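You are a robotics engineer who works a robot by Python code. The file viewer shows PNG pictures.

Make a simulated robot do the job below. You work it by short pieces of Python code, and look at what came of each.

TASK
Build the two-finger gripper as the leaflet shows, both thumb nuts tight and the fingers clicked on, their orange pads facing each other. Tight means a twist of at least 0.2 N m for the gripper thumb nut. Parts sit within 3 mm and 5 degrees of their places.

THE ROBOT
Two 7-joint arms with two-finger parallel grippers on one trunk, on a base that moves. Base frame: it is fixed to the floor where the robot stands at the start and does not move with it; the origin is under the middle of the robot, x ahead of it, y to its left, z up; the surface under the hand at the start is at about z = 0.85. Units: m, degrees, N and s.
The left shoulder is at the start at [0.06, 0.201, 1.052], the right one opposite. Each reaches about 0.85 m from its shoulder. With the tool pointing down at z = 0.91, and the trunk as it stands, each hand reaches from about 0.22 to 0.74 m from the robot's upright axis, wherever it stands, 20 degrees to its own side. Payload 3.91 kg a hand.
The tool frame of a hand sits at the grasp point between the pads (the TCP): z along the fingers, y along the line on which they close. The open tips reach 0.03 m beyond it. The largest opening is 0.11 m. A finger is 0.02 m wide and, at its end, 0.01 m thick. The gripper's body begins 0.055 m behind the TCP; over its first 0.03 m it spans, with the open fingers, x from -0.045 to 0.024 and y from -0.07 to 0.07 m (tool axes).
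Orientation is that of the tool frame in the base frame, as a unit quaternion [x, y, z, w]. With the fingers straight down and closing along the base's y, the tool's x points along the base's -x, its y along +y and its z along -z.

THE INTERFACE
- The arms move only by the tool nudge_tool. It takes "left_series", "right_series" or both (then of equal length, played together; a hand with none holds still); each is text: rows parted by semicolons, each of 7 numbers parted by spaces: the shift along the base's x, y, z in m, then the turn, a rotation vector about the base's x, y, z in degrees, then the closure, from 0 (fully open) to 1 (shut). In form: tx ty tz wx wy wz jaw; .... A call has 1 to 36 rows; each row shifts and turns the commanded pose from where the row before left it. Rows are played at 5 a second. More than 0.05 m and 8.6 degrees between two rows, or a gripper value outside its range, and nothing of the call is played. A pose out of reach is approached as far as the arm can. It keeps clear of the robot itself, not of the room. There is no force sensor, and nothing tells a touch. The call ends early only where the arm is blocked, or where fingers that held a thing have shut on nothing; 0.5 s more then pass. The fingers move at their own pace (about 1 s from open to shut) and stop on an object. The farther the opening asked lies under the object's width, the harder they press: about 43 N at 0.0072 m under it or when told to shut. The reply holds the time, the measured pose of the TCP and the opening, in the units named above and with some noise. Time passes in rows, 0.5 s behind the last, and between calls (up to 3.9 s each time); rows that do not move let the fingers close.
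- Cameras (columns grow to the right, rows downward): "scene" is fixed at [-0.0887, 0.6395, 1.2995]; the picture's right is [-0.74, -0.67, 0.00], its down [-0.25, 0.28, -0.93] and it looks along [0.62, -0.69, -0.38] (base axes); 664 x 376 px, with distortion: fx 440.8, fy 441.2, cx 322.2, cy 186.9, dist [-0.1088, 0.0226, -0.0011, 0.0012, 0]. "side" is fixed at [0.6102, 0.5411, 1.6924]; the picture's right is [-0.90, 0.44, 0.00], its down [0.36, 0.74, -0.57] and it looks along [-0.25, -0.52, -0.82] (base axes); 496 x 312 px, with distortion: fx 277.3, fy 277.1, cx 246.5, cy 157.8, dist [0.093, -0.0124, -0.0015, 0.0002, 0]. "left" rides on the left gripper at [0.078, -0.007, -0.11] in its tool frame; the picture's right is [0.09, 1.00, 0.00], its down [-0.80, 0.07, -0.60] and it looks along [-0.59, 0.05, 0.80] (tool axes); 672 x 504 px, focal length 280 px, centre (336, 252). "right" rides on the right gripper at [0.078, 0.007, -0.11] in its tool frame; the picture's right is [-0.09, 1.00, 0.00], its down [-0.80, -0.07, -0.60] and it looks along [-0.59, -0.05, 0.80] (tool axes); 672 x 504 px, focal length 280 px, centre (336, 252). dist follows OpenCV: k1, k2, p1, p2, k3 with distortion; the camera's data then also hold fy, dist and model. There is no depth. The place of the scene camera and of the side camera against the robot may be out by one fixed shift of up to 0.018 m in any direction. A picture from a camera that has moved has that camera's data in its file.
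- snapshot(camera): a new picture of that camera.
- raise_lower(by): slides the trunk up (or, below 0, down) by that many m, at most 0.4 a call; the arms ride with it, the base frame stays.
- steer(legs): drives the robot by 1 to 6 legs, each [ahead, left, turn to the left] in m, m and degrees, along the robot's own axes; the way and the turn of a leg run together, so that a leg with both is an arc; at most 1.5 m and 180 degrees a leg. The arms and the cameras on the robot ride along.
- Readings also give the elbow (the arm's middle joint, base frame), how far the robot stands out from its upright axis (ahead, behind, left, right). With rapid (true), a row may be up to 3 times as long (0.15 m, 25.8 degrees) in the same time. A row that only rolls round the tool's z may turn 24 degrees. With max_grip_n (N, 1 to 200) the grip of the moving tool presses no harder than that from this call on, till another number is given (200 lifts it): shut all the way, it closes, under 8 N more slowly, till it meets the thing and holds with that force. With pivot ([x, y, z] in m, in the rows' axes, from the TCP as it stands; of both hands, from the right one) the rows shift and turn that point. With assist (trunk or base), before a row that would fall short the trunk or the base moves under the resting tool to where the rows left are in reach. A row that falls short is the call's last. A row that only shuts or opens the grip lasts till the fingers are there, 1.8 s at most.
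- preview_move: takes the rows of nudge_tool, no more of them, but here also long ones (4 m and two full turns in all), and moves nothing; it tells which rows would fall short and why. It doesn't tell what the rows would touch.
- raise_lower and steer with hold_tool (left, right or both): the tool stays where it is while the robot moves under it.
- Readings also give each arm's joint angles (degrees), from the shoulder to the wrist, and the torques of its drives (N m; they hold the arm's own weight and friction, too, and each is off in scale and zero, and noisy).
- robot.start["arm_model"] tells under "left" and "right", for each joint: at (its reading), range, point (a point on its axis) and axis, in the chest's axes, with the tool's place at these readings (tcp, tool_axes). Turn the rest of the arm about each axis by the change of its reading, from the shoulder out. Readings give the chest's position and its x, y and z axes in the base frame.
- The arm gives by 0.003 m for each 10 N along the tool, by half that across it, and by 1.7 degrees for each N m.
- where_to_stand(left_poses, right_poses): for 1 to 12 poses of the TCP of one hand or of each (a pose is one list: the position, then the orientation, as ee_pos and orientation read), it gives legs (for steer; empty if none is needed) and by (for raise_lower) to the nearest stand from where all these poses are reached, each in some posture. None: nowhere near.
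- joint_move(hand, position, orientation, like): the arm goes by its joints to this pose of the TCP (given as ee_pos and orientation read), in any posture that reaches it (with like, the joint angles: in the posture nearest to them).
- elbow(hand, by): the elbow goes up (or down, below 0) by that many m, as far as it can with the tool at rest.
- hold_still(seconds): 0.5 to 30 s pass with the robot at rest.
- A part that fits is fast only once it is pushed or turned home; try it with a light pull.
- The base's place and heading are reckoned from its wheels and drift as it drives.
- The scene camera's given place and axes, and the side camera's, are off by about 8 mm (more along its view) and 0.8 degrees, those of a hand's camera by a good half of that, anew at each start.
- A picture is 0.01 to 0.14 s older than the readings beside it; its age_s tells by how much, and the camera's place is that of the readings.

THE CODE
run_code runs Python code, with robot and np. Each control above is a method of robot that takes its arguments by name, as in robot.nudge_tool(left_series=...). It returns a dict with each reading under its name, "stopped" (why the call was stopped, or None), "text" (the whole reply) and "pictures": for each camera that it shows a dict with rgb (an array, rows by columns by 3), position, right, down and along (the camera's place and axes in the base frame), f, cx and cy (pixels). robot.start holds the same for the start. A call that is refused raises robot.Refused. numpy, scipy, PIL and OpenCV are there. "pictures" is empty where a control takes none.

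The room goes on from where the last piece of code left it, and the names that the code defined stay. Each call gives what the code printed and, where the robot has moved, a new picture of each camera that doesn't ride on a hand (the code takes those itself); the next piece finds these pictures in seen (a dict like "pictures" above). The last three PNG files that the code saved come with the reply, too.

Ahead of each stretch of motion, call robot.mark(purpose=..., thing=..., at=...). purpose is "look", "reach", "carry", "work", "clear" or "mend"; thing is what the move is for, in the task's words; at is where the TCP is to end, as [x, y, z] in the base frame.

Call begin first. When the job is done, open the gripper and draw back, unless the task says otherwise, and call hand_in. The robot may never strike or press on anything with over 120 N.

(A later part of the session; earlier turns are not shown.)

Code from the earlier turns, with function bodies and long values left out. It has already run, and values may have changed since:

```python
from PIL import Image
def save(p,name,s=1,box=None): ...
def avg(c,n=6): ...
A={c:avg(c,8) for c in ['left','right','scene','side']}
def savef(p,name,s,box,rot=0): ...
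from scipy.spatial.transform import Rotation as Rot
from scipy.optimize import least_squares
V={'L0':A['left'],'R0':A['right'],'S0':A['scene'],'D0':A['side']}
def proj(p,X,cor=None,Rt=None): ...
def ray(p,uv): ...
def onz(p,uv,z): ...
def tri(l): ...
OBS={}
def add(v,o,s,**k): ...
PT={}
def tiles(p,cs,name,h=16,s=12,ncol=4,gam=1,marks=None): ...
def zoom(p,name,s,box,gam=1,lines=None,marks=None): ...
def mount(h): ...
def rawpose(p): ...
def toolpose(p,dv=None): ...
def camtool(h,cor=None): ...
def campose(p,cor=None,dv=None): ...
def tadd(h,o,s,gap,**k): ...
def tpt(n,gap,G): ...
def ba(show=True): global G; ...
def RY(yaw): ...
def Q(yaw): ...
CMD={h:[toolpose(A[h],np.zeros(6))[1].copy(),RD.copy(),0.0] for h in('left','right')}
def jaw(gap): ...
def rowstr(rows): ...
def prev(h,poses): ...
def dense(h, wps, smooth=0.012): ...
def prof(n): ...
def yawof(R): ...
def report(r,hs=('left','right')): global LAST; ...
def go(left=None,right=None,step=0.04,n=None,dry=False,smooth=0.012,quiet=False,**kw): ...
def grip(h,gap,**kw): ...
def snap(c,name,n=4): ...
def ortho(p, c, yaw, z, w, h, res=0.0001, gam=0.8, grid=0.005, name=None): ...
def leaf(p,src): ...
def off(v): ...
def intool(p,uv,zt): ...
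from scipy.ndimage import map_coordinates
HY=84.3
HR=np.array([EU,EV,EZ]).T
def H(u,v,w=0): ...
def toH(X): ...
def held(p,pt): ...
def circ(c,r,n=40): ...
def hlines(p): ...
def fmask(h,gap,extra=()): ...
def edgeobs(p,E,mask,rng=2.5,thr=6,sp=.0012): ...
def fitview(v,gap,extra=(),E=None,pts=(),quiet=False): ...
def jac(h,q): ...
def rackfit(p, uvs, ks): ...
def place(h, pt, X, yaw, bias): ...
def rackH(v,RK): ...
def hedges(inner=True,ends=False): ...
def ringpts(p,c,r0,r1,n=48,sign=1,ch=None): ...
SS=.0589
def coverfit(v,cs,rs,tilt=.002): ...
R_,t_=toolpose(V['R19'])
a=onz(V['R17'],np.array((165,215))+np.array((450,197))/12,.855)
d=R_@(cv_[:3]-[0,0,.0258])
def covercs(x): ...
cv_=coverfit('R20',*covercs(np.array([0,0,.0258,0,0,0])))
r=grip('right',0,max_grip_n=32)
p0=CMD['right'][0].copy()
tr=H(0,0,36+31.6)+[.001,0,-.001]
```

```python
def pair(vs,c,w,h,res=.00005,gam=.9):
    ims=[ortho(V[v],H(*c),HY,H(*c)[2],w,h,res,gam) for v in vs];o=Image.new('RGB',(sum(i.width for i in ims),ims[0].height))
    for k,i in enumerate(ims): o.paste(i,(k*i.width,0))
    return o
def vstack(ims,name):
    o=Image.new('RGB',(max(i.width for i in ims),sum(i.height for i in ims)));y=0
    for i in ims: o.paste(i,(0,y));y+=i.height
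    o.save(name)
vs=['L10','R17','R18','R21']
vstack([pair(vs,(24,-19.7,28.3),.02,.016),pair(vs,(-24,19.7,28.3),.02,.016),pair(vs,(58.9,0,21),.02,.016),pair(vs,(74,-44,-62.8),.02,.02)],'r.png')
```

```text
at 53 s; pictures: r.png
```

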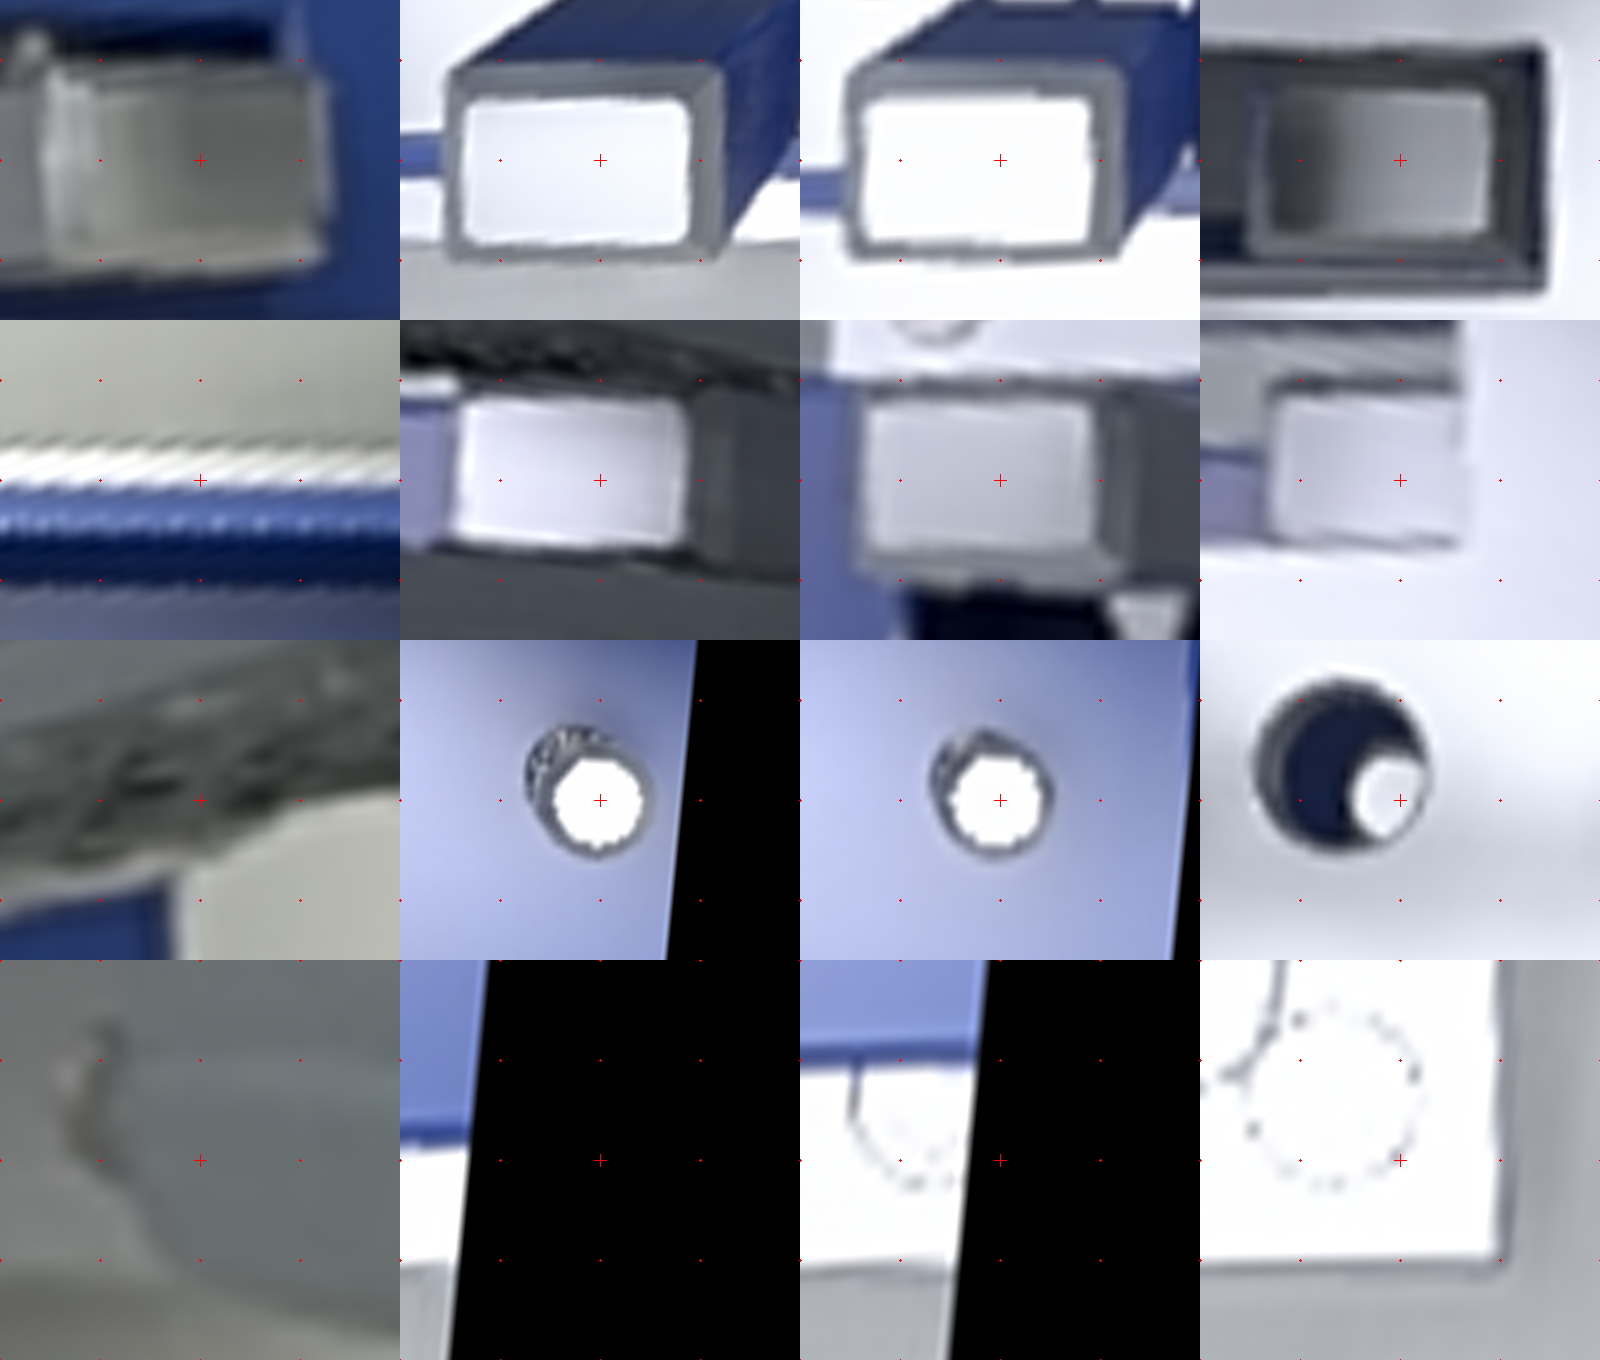

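```python
CV=np.array([-.0001,-.0001,.0256])
print(toH(held(V['R21'],CV)))
tr=CMD['right'][0]+HR@np.array([.4,-.2,-11.3])/1000
go(right=[(tr,None,None)],n=4)
snap('right','R22');print(toH(held(V['R22'],CV)),yawof(toolpose(V['R22'])[0]))
vs=['R17','R18','R21','R22']
vstack([pair(vs,(24,-19.7,30),.02,.016),pair(vs,(-24,19.7,30),.02,.016),pair(vs,(58.9,0,21),.02,.016),pair(vs,(74,-44,-62.8),.02,.02)],'r2.png')
zoom(V['R22'],'r.png',5,(230,20,410,300),.9)
```

```text
[-0.4665  0.188  40.3179]
t 54.4 stopped None chest [0.002, 0.0005, 1.052]
  right [0.419, 0.0373, 0.9749] err mm [-2.7 -1.2  0.1] rot err [-0.16  0.01 -0.08] gap 0.0552 
    q [-38.1, 41.0, -1.7, 92.8, -17.4, 59.7, 143.0] tau [-3.94, -13.94, 0.79, -5.42, 0.07, -0.13, -0.05]
R22 tool from cam [0.4202 0.0382 0.976 ] -cmd mm [-1.6 -0.3  1.2] [-0.35 -0.05 -0.22]
[-0.1813  0.3949 30.8629] -95.81740151983504
at 54 s; pictures: scene, side, r2.png, r.png
```

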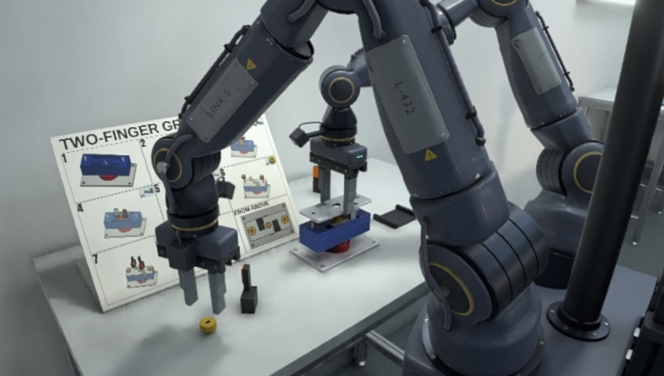

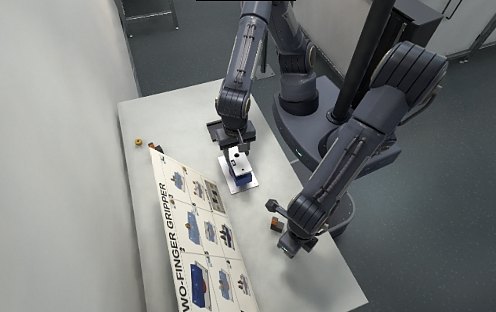

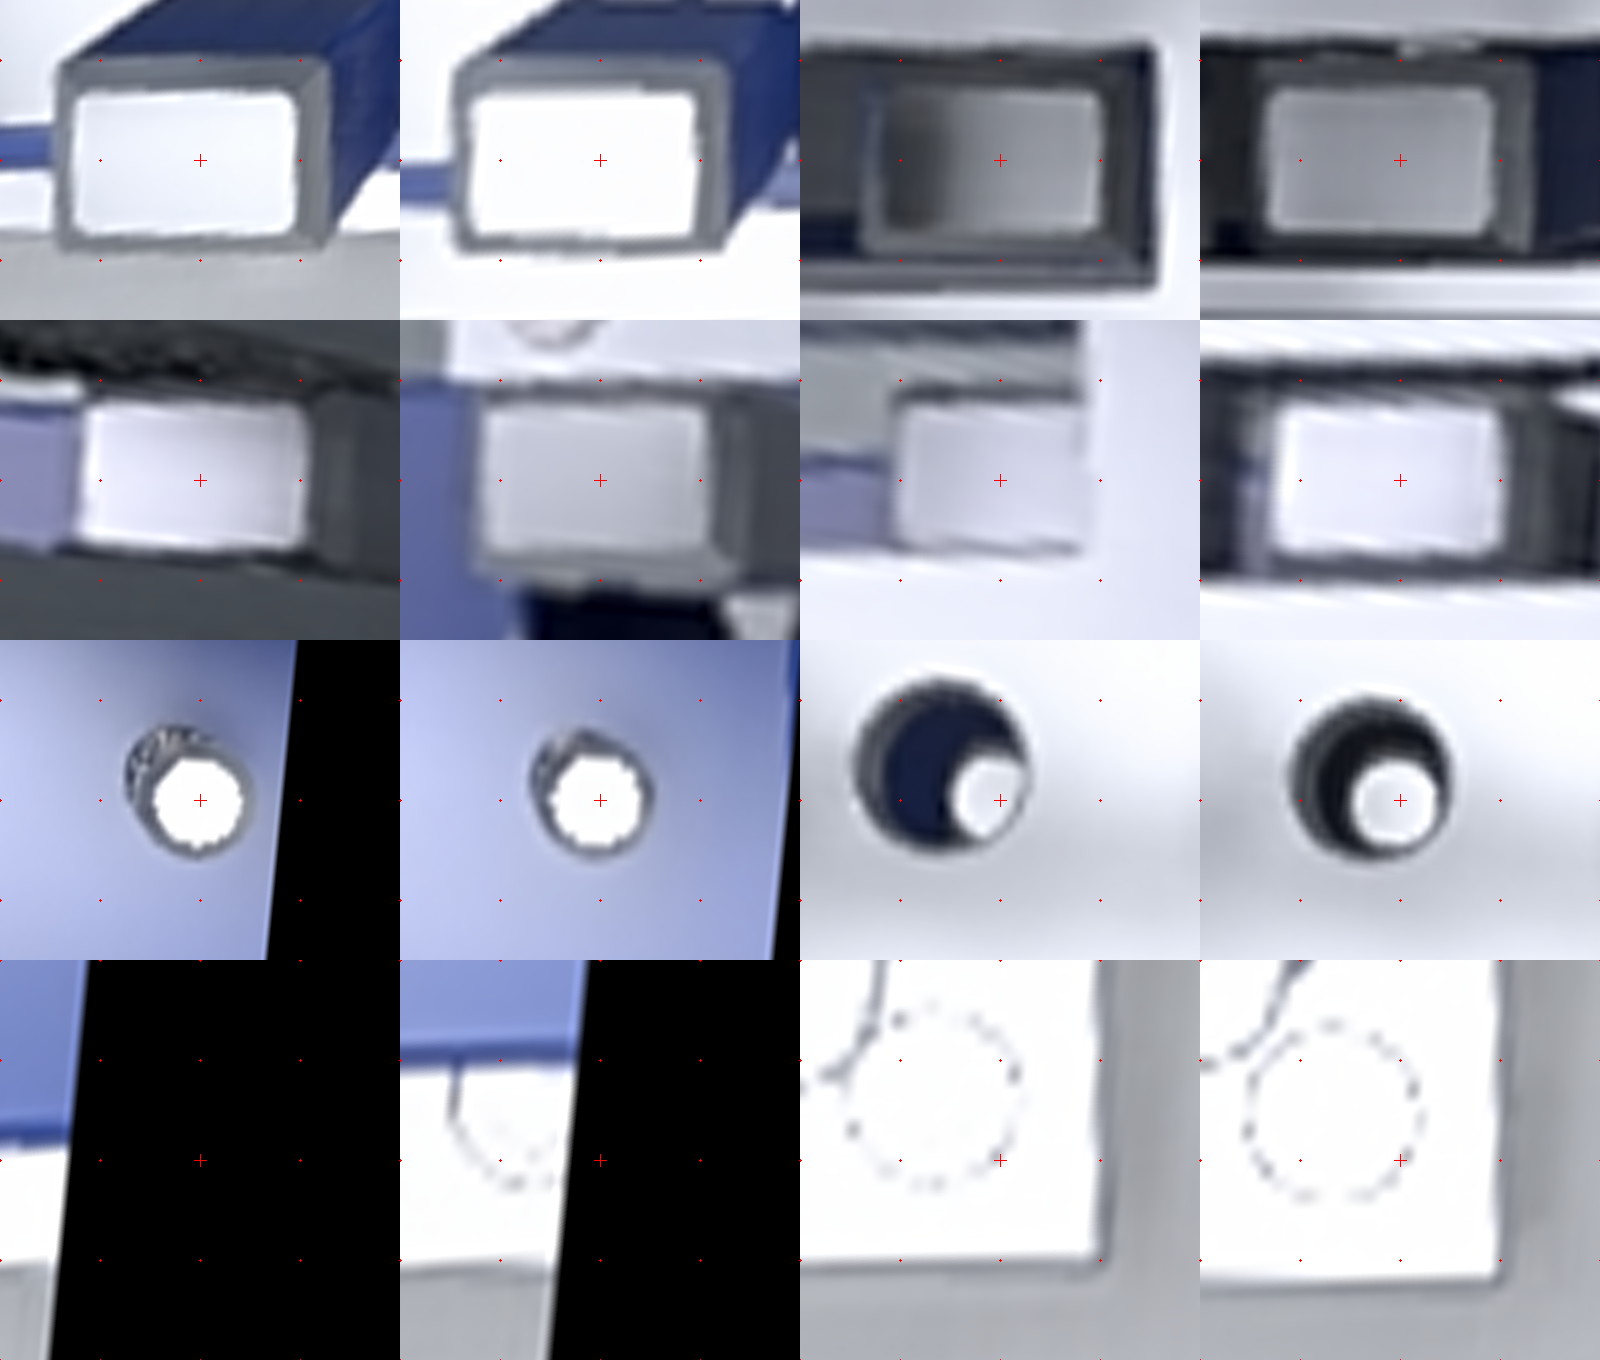

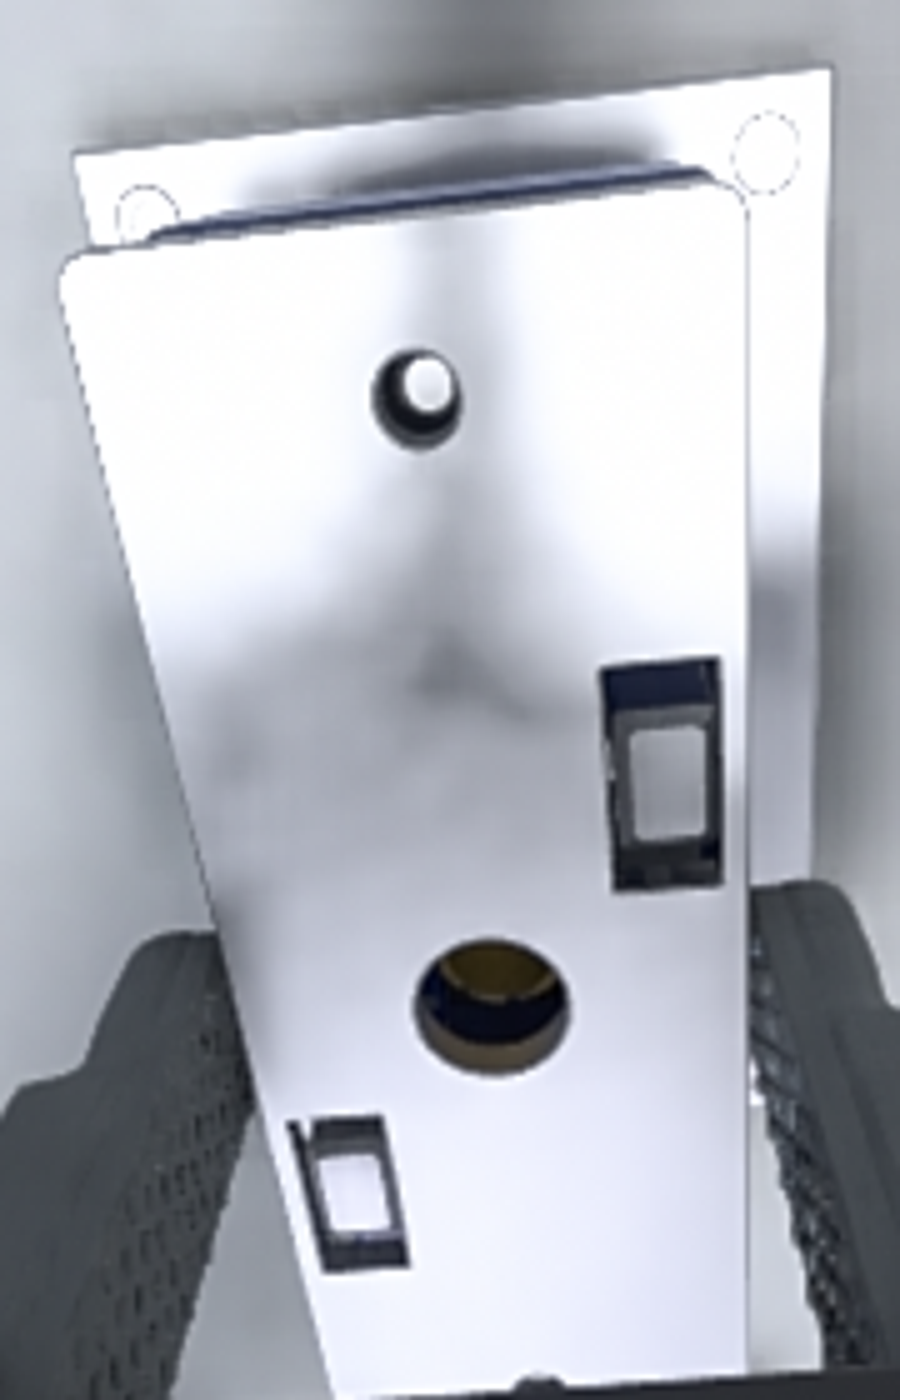

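```python
tr=CMD['right'][0]+HR@np.array([0,-.4,-8.5])/1000
go(right=[(CMD['right'][0]+HR@np.array([0,-.4,-3])/1000,None,None),(tr,None,None)],n=4,smooth=.001)
snap('right','R23');print(toH(held(V['R23'],CV)),yawof(toolpose(V['R23'])[0]))
zoom(V['R23'],'r.png',5,(230,20,410,300),.9)
```

```text
t 55.4 stopped None chest [0.002, 0.0006, 1.052]
  right [0.4196, 0.0386, 0.9674] err mm [-2.5  0.2  1.1] rot err [-0.16  0.01 -0.08] gap 0.0552 
    q [-38.0, 41.7, -2.0, 93.2, -17.6, 58.5, 143.1] tau [-3.58, -13.65, 0.89, -5.88, 0.08, -0.05, -0.07]
R23 tool from cam [0.4206 0.0372 0.9681] -cmd mm [-1.5 -1.2  1.8] [-0.29  0.03 -0.15]
[-1.1019 -0.0833 22.9973] -95.74875356001668
at 55 s; pictures: scene, side, r.png
```

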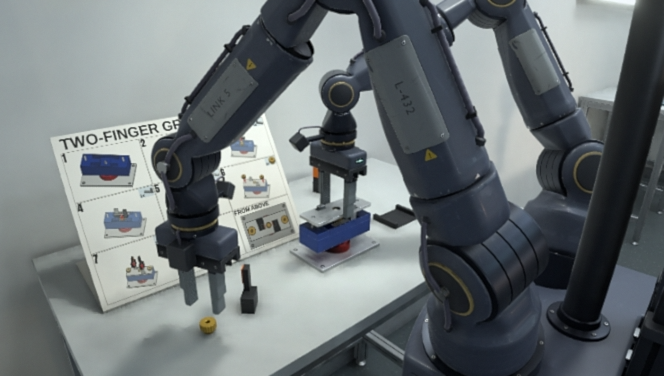

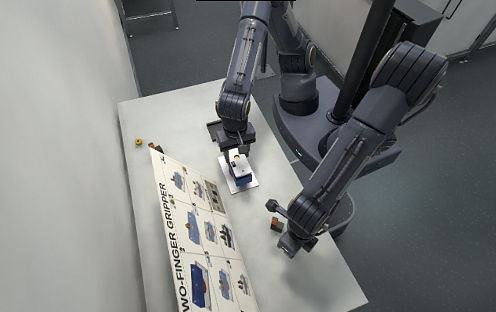

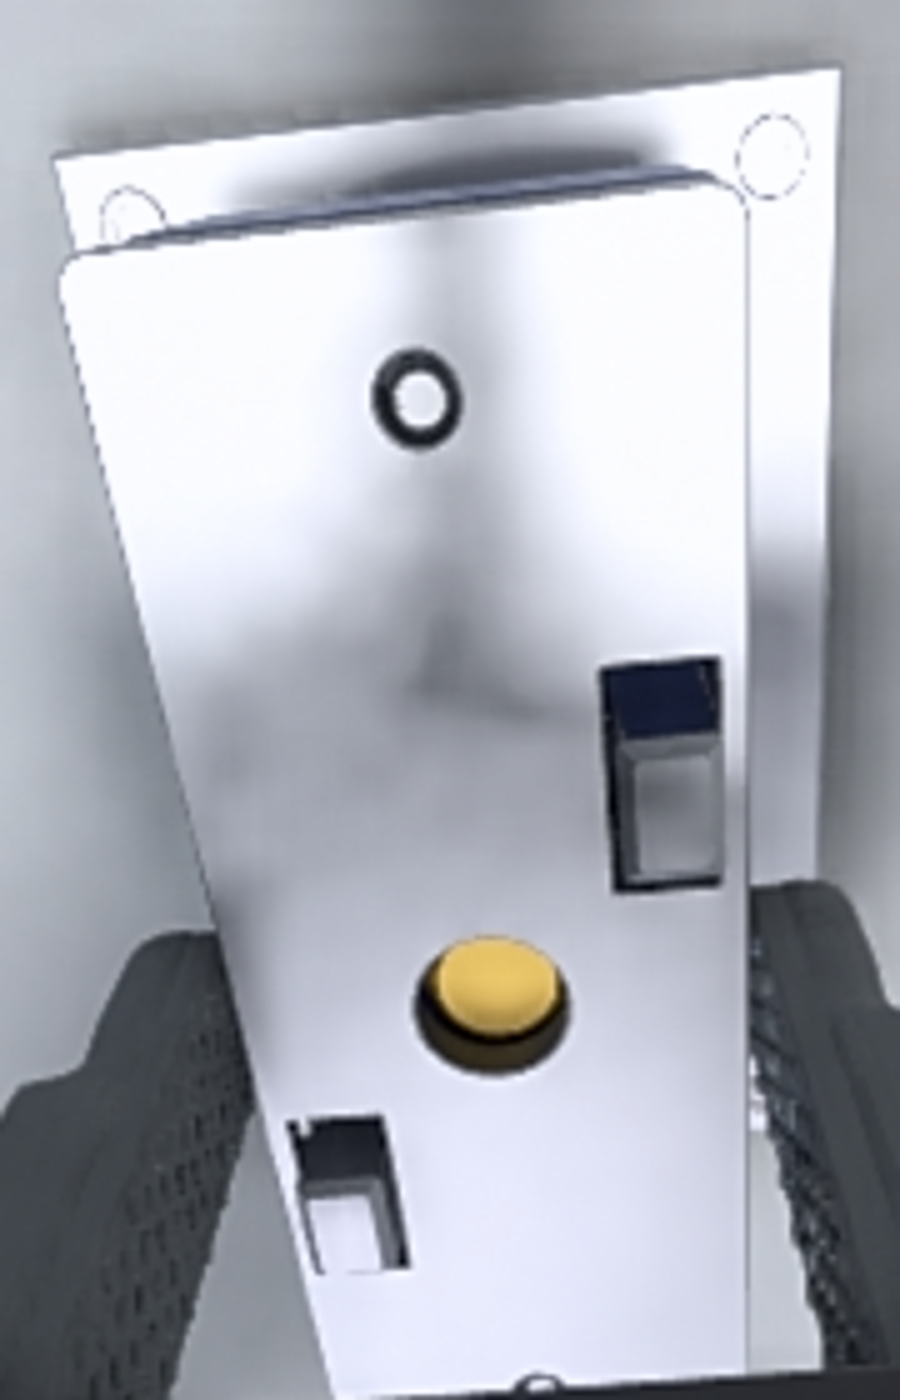

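```python
tr=CMD['right'][0]+HR@np.array([-.1,0,-17.2])/1000
go(right=[(tr,None,None)],n=7)
snap('right','R24');print(toH(held(V['R24'],CV)),yawof(toolpose(V['R24'])[0]))
zoom(V['R24'],'r.png',5,(230,20,410,300),.9)
zoom(avg('scene',4),'s.png',10,(280,160,400,270))
```

```text
t 56.9 stopped None chest [0.0019, 0.0005, 1.0521]
  right [0.4205, 0.0382, 0.9505] err mm [-1.6 -0.1  1.4] rot err [-0.16  0.01 -0.08] gap 0.0552 
    q [-37.6, 43.3, -2.4, 94.1, -17.7, 55.9, 143.2] tau [-4.0, -12.98, 0.64, -5.54, -0.03, 0.0, 0.01]
R24 tool from cam [0.421  0.0382 0.9512] -cmd mm [-1.1 -0.1  2.1] [-0.14  0.09 -0.21]
[-0.0108 -0.3622  6.1164] -95.81357579335595
at 57 s; pictures: scene, side, r.png, s.png
```

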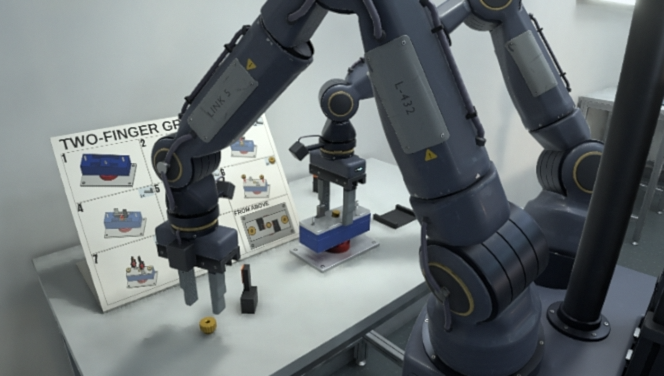

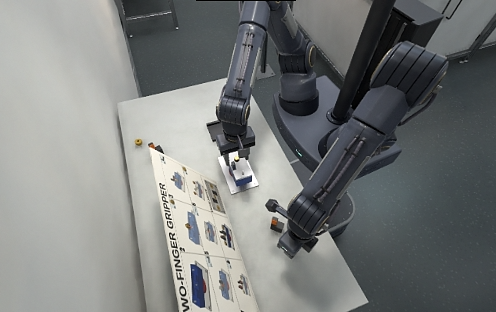

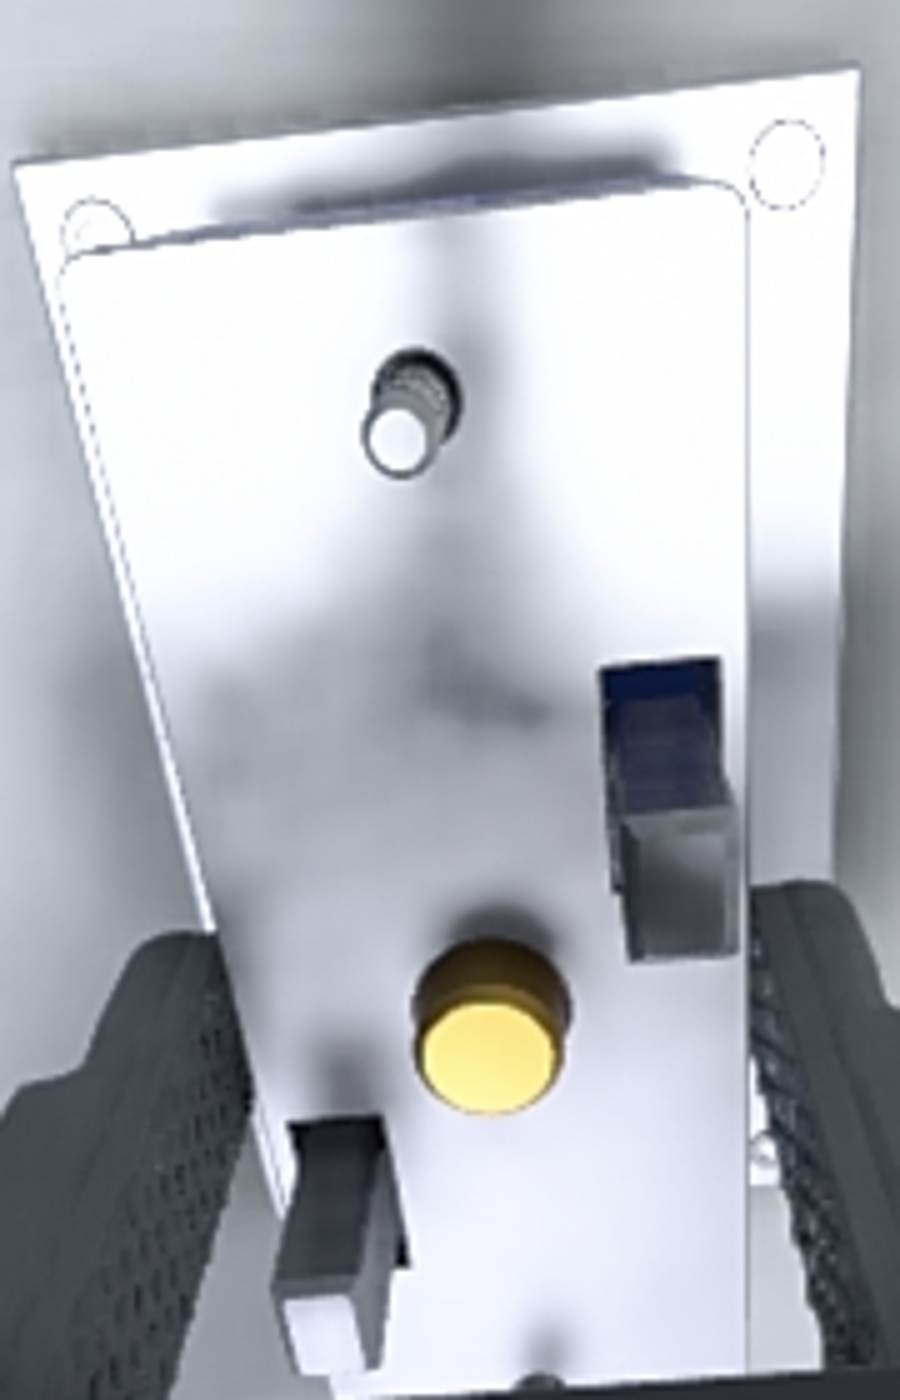

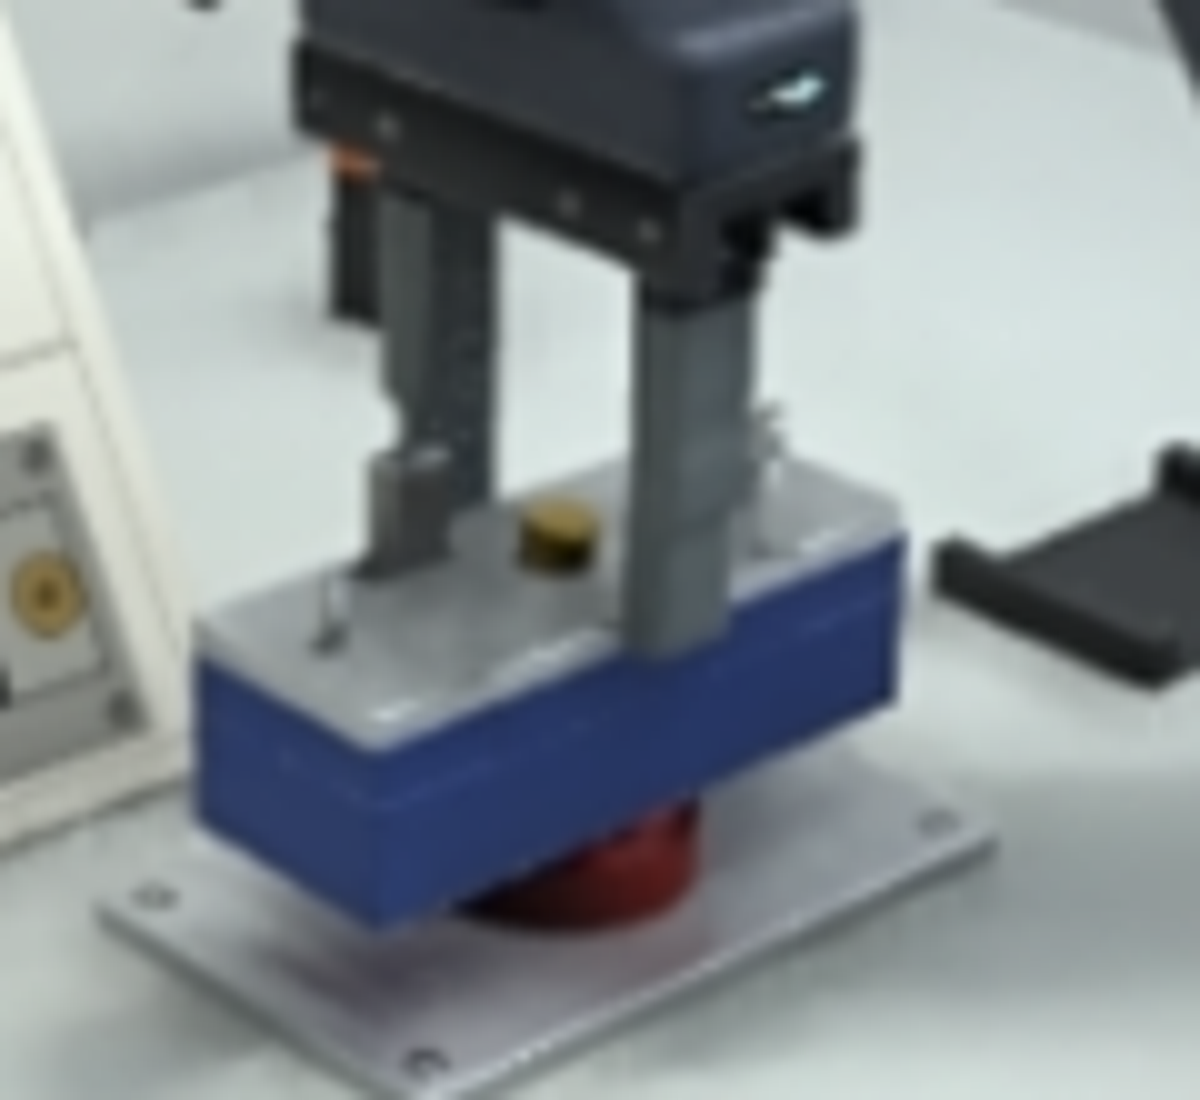

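```python
p0=CMD['right'][0].copy()
robot.mark(purpose='clear',thing='cover',at=list(p0+[0,0,.05]))
go(right=[(p0-[0,0,.0005],None,jaw(.068))],n=1,quiet=True)
go(right=[(p0+[0,0,.05],None,jaw(.068))],step=.02)
snap('right','R25')
nl=tri([('L11',(344.75,194.5)),('L1',OBS['nutL']['L1']),('L0',OBS['nutL']['L0'])]);print(nl,onz(V['L11'],(344.75,194.5),.8675))
nr=tri([('R17',(638,341)),('R0',OBS['nutR']['R0'])]);print(nr,PT['nutR'])
tl=onz(V['L11'],(344.75,194.5),.8675)+[0,0,.0185]+off('L11')
tr=np.array([.6975,-.237,.925])+[.001,0,0]
Lw=[(tl,None,jaw(.034))]
Rw=[(p0+[.02,-.03,.06],RY(-80),None),([.6,-.19,1.01],RY(15),jaw(.045)),(tr+[-.003,0,.05],RY(45),jaw(.04)),(tr,None,None)]
go(Lw,Rw,dry=True,step=.046)
zoom(V['R25'],'r.png',5,(230,0,440,280),.9)
```

```text
t 59.0 stopped None chest [0.0019, 0.0005, 1.052]
  right [0.4214, 0.0376, 1.0] err mm [-0.7 -0.7  0.9] rot err [-0.16  0.01 -0.08] gap 0.0682 
    q [-39.1, 39.3, -2.0, 90.3, -16.4, 63.8, 142.2] tau [-4.04, -12.26, 0.79, -5.85, 0.06, 0.03, 0.0]
R25 tool from cam [0.4209 0.0394 1.0006] -cmd mm [-1.3  1.1  1.5] [-0.15  0.04 -0.24]
[0.3955 0.3598 0.8678] [0.395  0.3606 0.8675]
[ 0.6972 -0.2372  0.8672] [ 0.6982 -0.2376  0.8654]
22 rows every row is in reach
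at 59 s; pictures: scene, side, r.png
```

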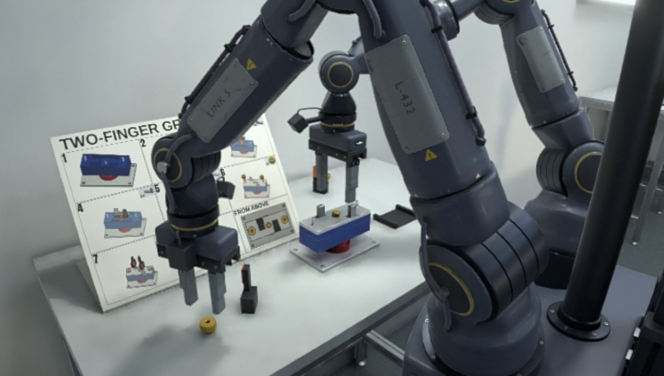

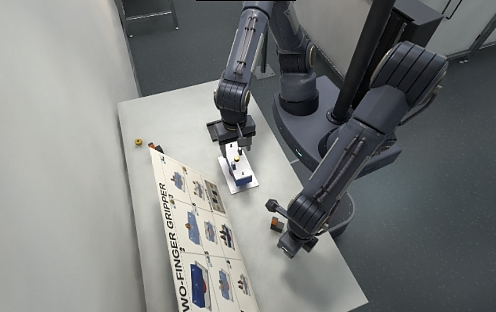

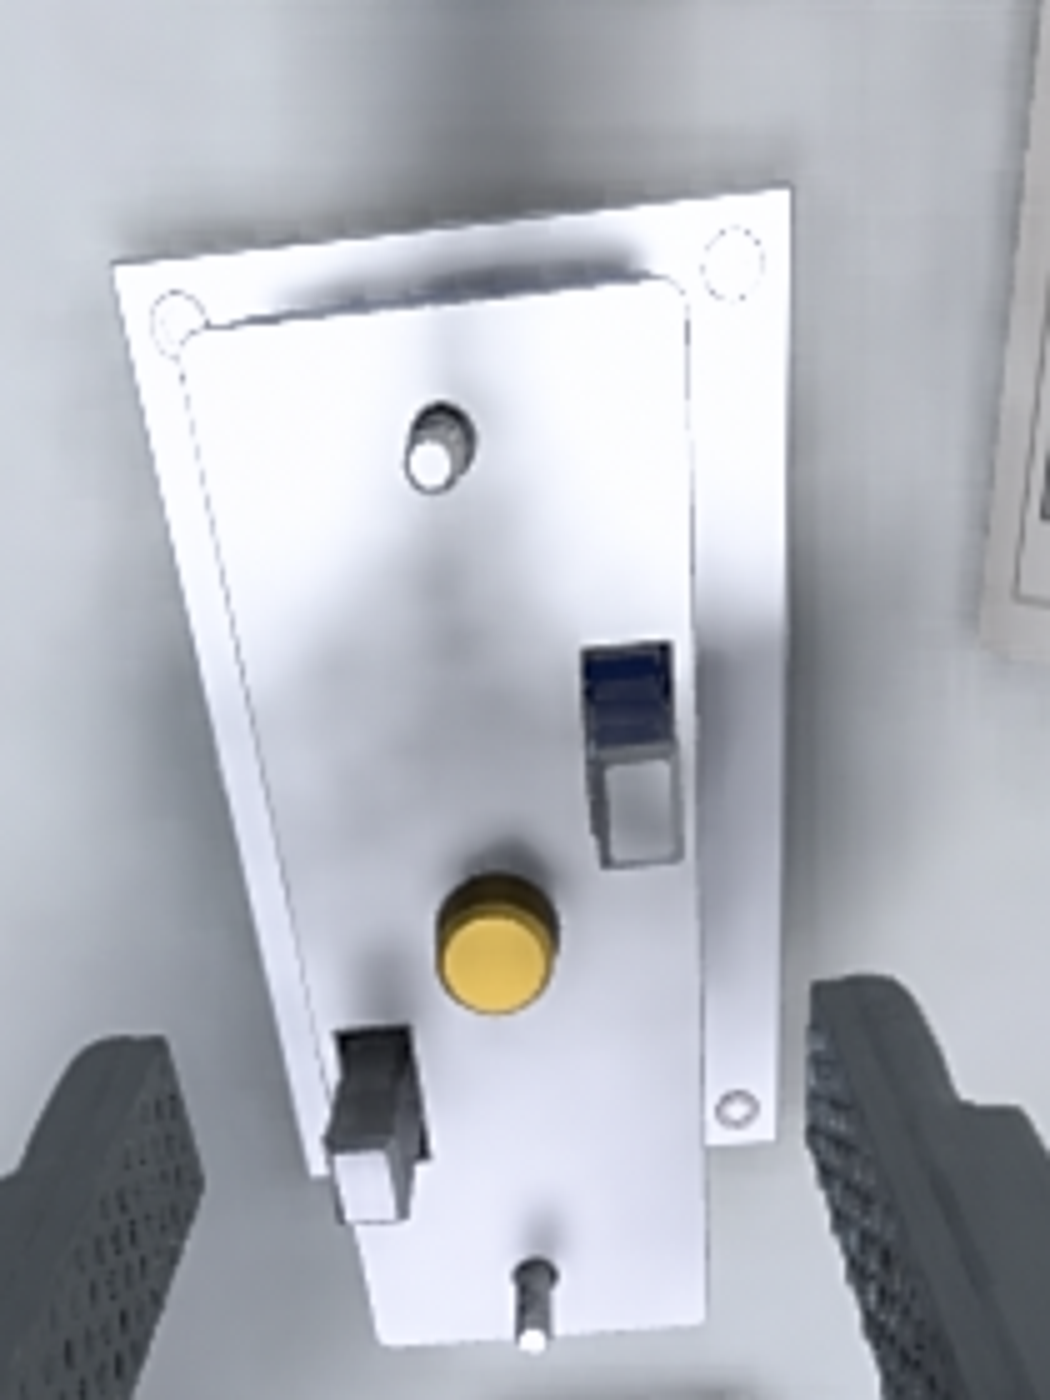

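```python
robot.mark(purpose='reach',thing='thumb nut',at=list(tl))
go(Lw,Rw,step=.046)
snap('left','L12');snap('right','R26')
zoom(V['L12'],'l.png',10,(295,165,400,270),.8);zoom(V['R26'],'r.png',4,(240,100,560,310),.8)
```

```text
t 64.1 stopped None chest [0.0021, 0.0011, 1.0517]
  left [0.396, 0.3588, 0.8859] err mm [-1.1  0.1  1.6] rot err [-0.22  0.29  0.11] gap 0.0361 
    q [-7.8, 28.2, -37.4, 110.5, -2.1, 37.9, 86.8] tau [-3.6, -9.03, 0.26, -4.56, 0.08, -0.04, 0.0]
  right [0.6977, -0.2375, 0.9252] err mm [-0.8 -0.5  0.2] rot err [-0.09  0.21 -0.44] gap 0.0403 
    q [3.2, 73.6, 17.7, 18.5, -37.1, 89.6, -41.9] tau [-7.07, -21.62, 0.51, -5.2, -0.01, -0.03, -0.02]
L12 tool from cam [0.3966 0.3574 0.8865] -cmd mm [-0.5 -1.2  2.2] [-0.08  0.27  0.04]
R26 tool from cam [ 0.6977 -0.2373  0.927 ] -cmd mm [-0.8 -0.3  2. ] [ 0.05  0.16 -0.49]
at 64 s; pictures: scene, side, l.png, r.png
```

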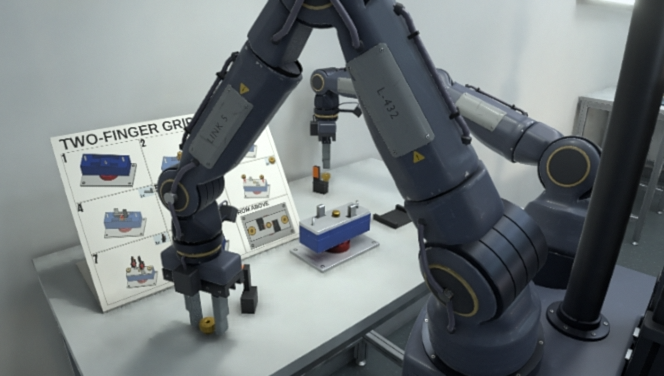

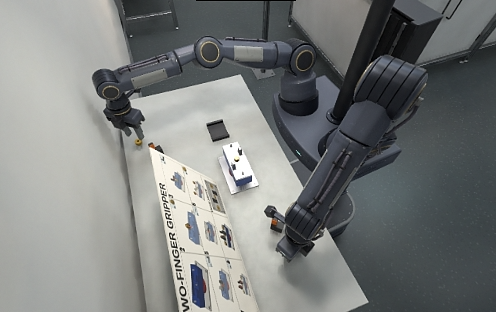

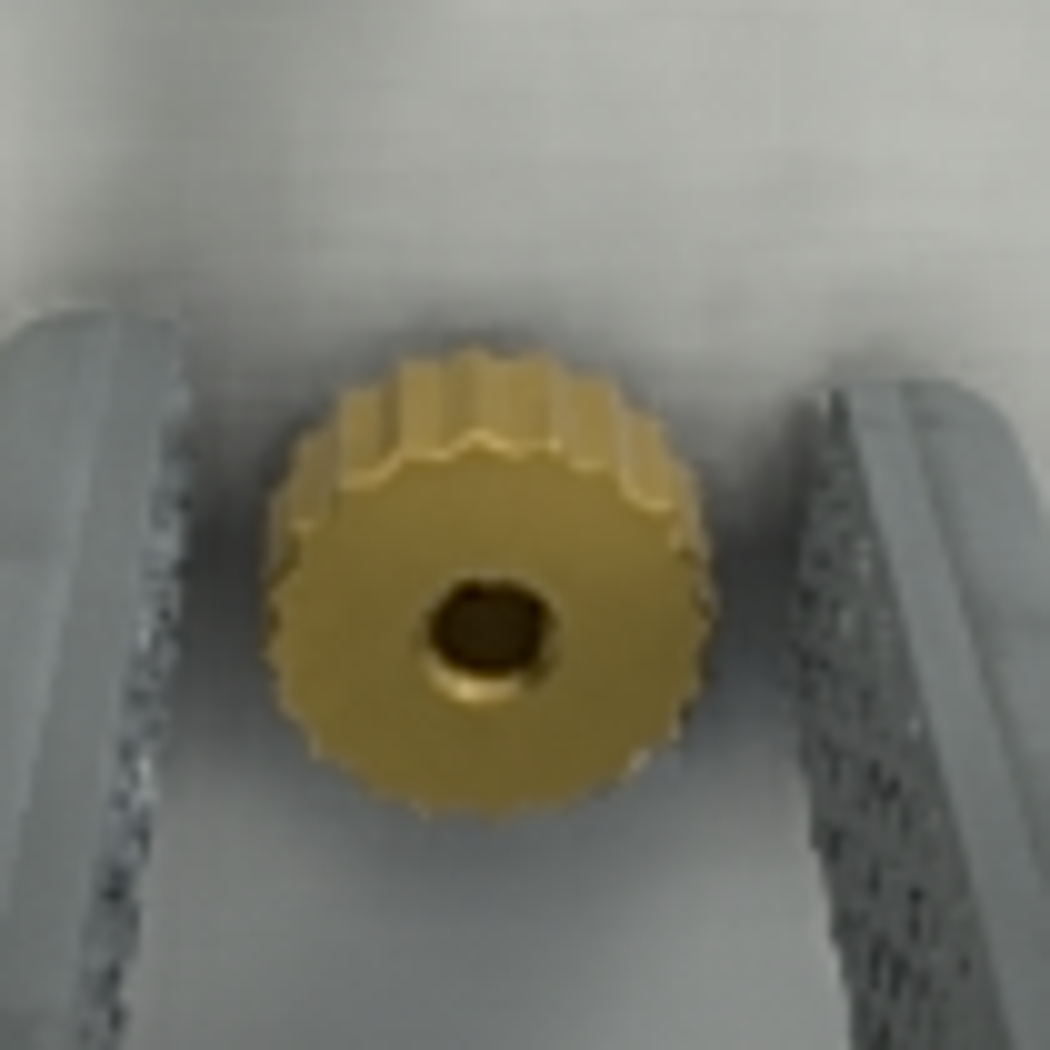

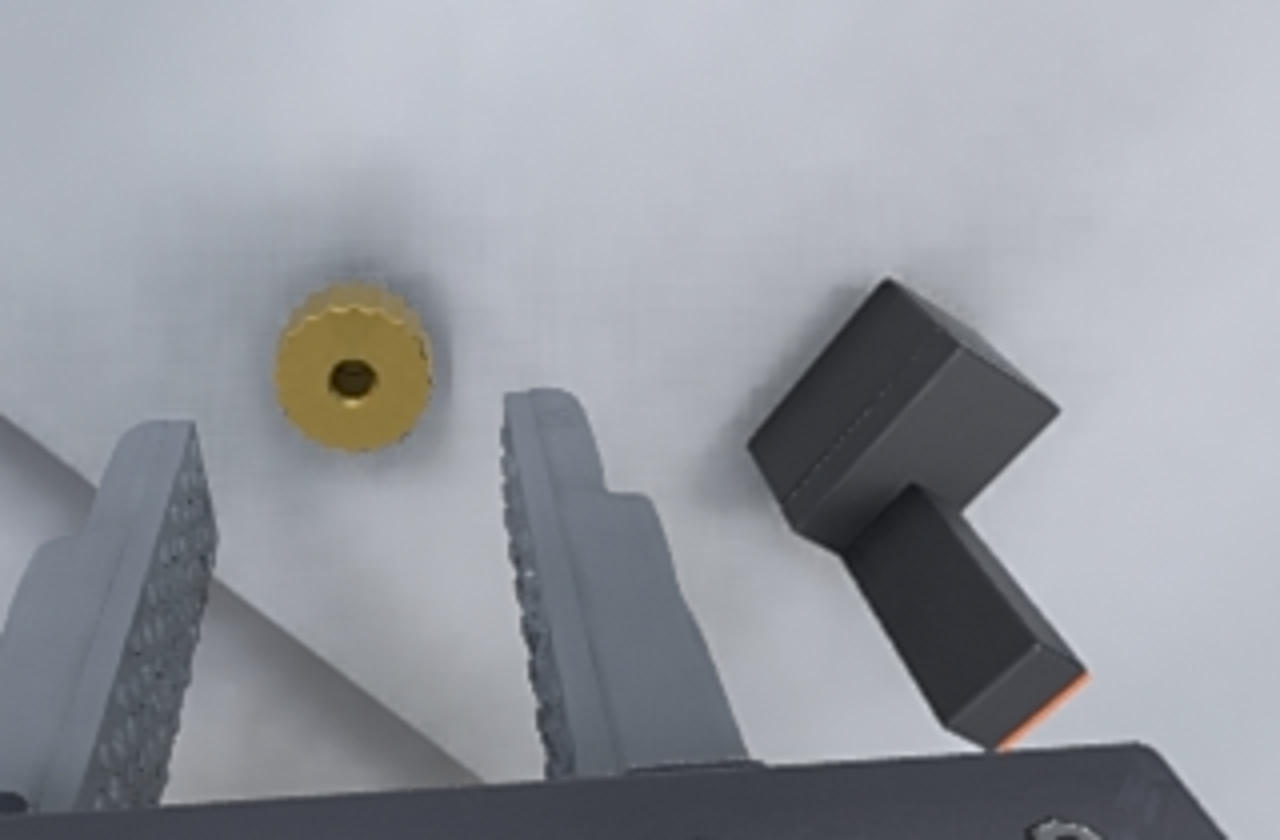

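```python
o=np.array((295,165))
for z in(.0175,.0185,.0195): print(z,[ (intool(V['L12'],o+np.array(q)/10,z)[:2]*1000).round(2) for q in[(488,636),(263,625),(716,622),(483,437),(480,818)]])
x=intool(V['L12'],o+np.array((483,437))/10,.0185)
print([((proj(V['L12'],x+[0,0,t/1000],Rt=camtool('left'))-o)*10).round() for t in(8,10,12,14)])
print('R',onz(V['R26'],np.array((240,100))+np.array((353,381))/4,.8675),intool(V['R26'],np.array((240,100))+np.array((353,381))/4,.926-.8675))
```

```text
0.0175 [array([-1.61, -0.43]), array([ -1.99, -13.  ]), array([ 0.41, 12.13]), array([10.73, -1.94]), array([-14.08,   0.37])]
0.0185 [array([-2.23, -0.35]), array([ -2.61, -13.01]), array([-0.19, 12.3 ]), array([10.2 , -1.87]), array([-14.79,   0.45])]
0.0195 [array([-2.84, -0.27]), array([ -3.23, -13.02]), array([-0.79, 12.47]), array([ 9.68, -1.8 ]), array([-15.5 ,   0.54])]
[array([481., 370.]), array([480., 354.]), array([480., 338.]), array([479., 323.])]
R [ 0.6981 -0.2379  0.8675] [ 0.0005 -0.0009  0.0585]
at 64 s; pictures: none, as the robot has not moved
```

```python
R_=CMD['left'][1]
go(left=[(CMD['left'][0]+R_@np.array([-.0022,-.00035,0]),None,jaw(.031))],n=1,quiet=True)
grip('left',0,max_grip_n=35)
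snap('left','L13');zoom(V['L13'],'l.png',10,(295,165,400,270),.8,[proj(V['L13'],circ([0,0,.0185],r),Rt=camtool('left')) for r in(.0037,.0125)])
```

```text
t 65.6 stopped None chest [0.002, 0.0011, 1.0517]
  left [0.3959, 0.36, 0.8861] err mm [-0.8 -0.9  1.8] rot err [0.16 0.03 0.11] gap 0.0247 
    q [-7.8, 28.2, -37.7, 110.5, -2.4, 37.6, 86.7] tau [-3.65, -7.89, 0.6, -4.19, 0.27, -0.11, 0.04]
L13 tool from cam [0.3966 0.36   0.8859] -cmd mm [-0.1 -0.8  1.7] [0.22 0.13 0.1 ]
at 66 s; pictures: scene, side, l.png
```

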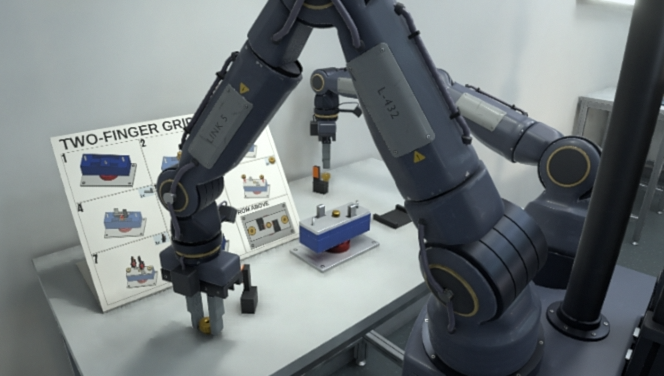

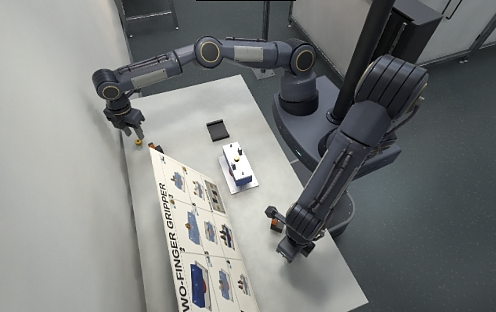

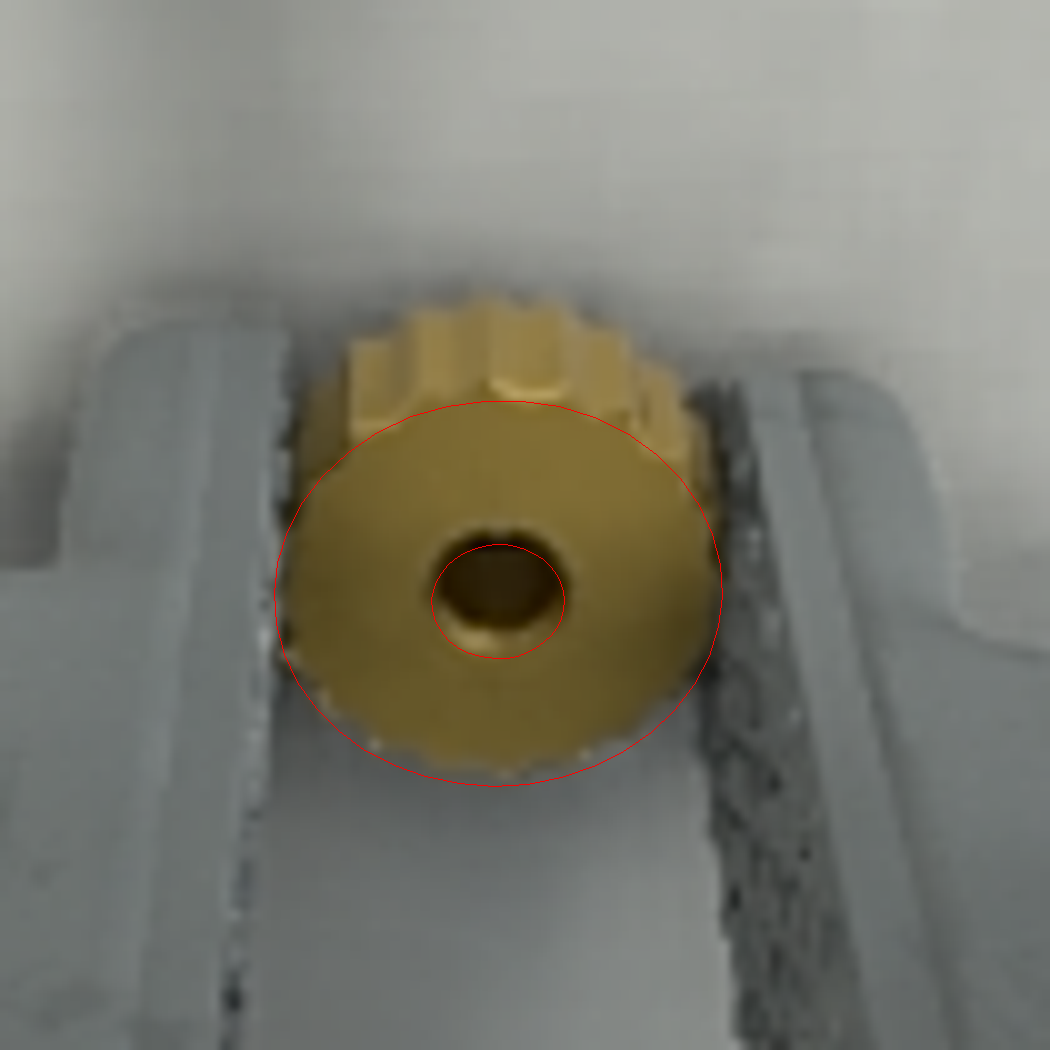

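```python
NL=np.array([.00075,-.0001,.036])
STL=(58.8,-.05,21.0);STR=(-58.85,0,21.2)
tl=place('left',NL,H(STL[0],STL[1],21+26),140,[.0015,0,-.0013])
p0=CMD['left'][0].copy()
tr=CMD['right'][0]+toolpose(V['R26'])[0]@np.array([.0005,-.0009,.0585-.0185])
Lw=[(p0+[0,0,.085],None,None),([.408,.26,1.01],RY(122),None),(tl+[0,.012,.008],RY(140),None),(tl,None,None)];Rw=[(tr,None,jaw(.034))]
go(Lw,Rw,dry=True,step=.035)
robot.mark(purpose='carry',thing='thumb nut',at=list(tl-[0,0,.028]))
go(Lw,Rw,step=.035)
snap('left','L14');snap('right','R27')
def cedges():
    E=[]
    for s in(1,-1):
        E+=[((-68,27.6*s,6),(68,27.6*s,6)),((71*s,-25,6),(71*s,25,6)),((-78,49.3*s,-62.8),(78,49.3*s,-62.8)),((79.2*s,-48,-62.8),(79.2*s,48,-62.8))]
    return [np.array([H(*a),H(*b)]) for a,b in E]
def clines(p): return [proj(p,e) for e in cedges()]+[proj(p,circ(H(*s),.0022)) for s in(STL,STR)]+[proj(p,circ(H(70.7*a,40.7*b,-62),.0042)) for a in(1,-1) for b in(1,-1)]
print(toH(held(V['L14'],NL)))
zoom(V['L14'],'l.png',5,(240,40,530,290),.8,clines(V['L14']));zoom(V['R27'],'r.png',10,(275,165,380,270),.8,[proj(V['R27'],circ([0,0,.0185],r),Rt=camtool('right')) for r in(.0037,.0125)])
```

```text
14 rows every row is in reach
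t 69.6 stopped None chest [0.0029, 0.0003, 1.0516]
  left [0.4247, 0.1, 1.0021] err mm [-2.5  3.   0.9] rot err [ 0.04  0.11 -0.35] gap 0.0244 
    q [-50.2, 30.0, -36.9, 102.4, -2.0, 58.6, 157.0] tau [-3.38, -8.04, 0.33, -6.18, 0.08, -0.06, 0.01]
  right [0.697, -0.2383, 0.8846] err mm [-1.7 -0.3 -0.4] rot err [ 0.26 -0.02 -0.44] gap 0.0344 
    q [5.3, 74.8, 17.4, 23.0, -36.8, 84.0, -40.8] tau [-7.05, -21.11, 0.71, -5.16, -0.01, -0.05, -0.04]
L14 tool from cam [0.4262 0.1003 1.0027] -cmd mm [-1.1  3.3  1.5] [ 0.01  0.2  -0.19]
R27 tool from cam [ 0.6975 -0.2399  0.8851] -cmd mm [-1.2 -2.   0.1] [ 0.2  -0.   -0.52]
[62.0728 -0.0175 47.2325]
at 70 s; pictures: scene, side, l.png, r.png
```

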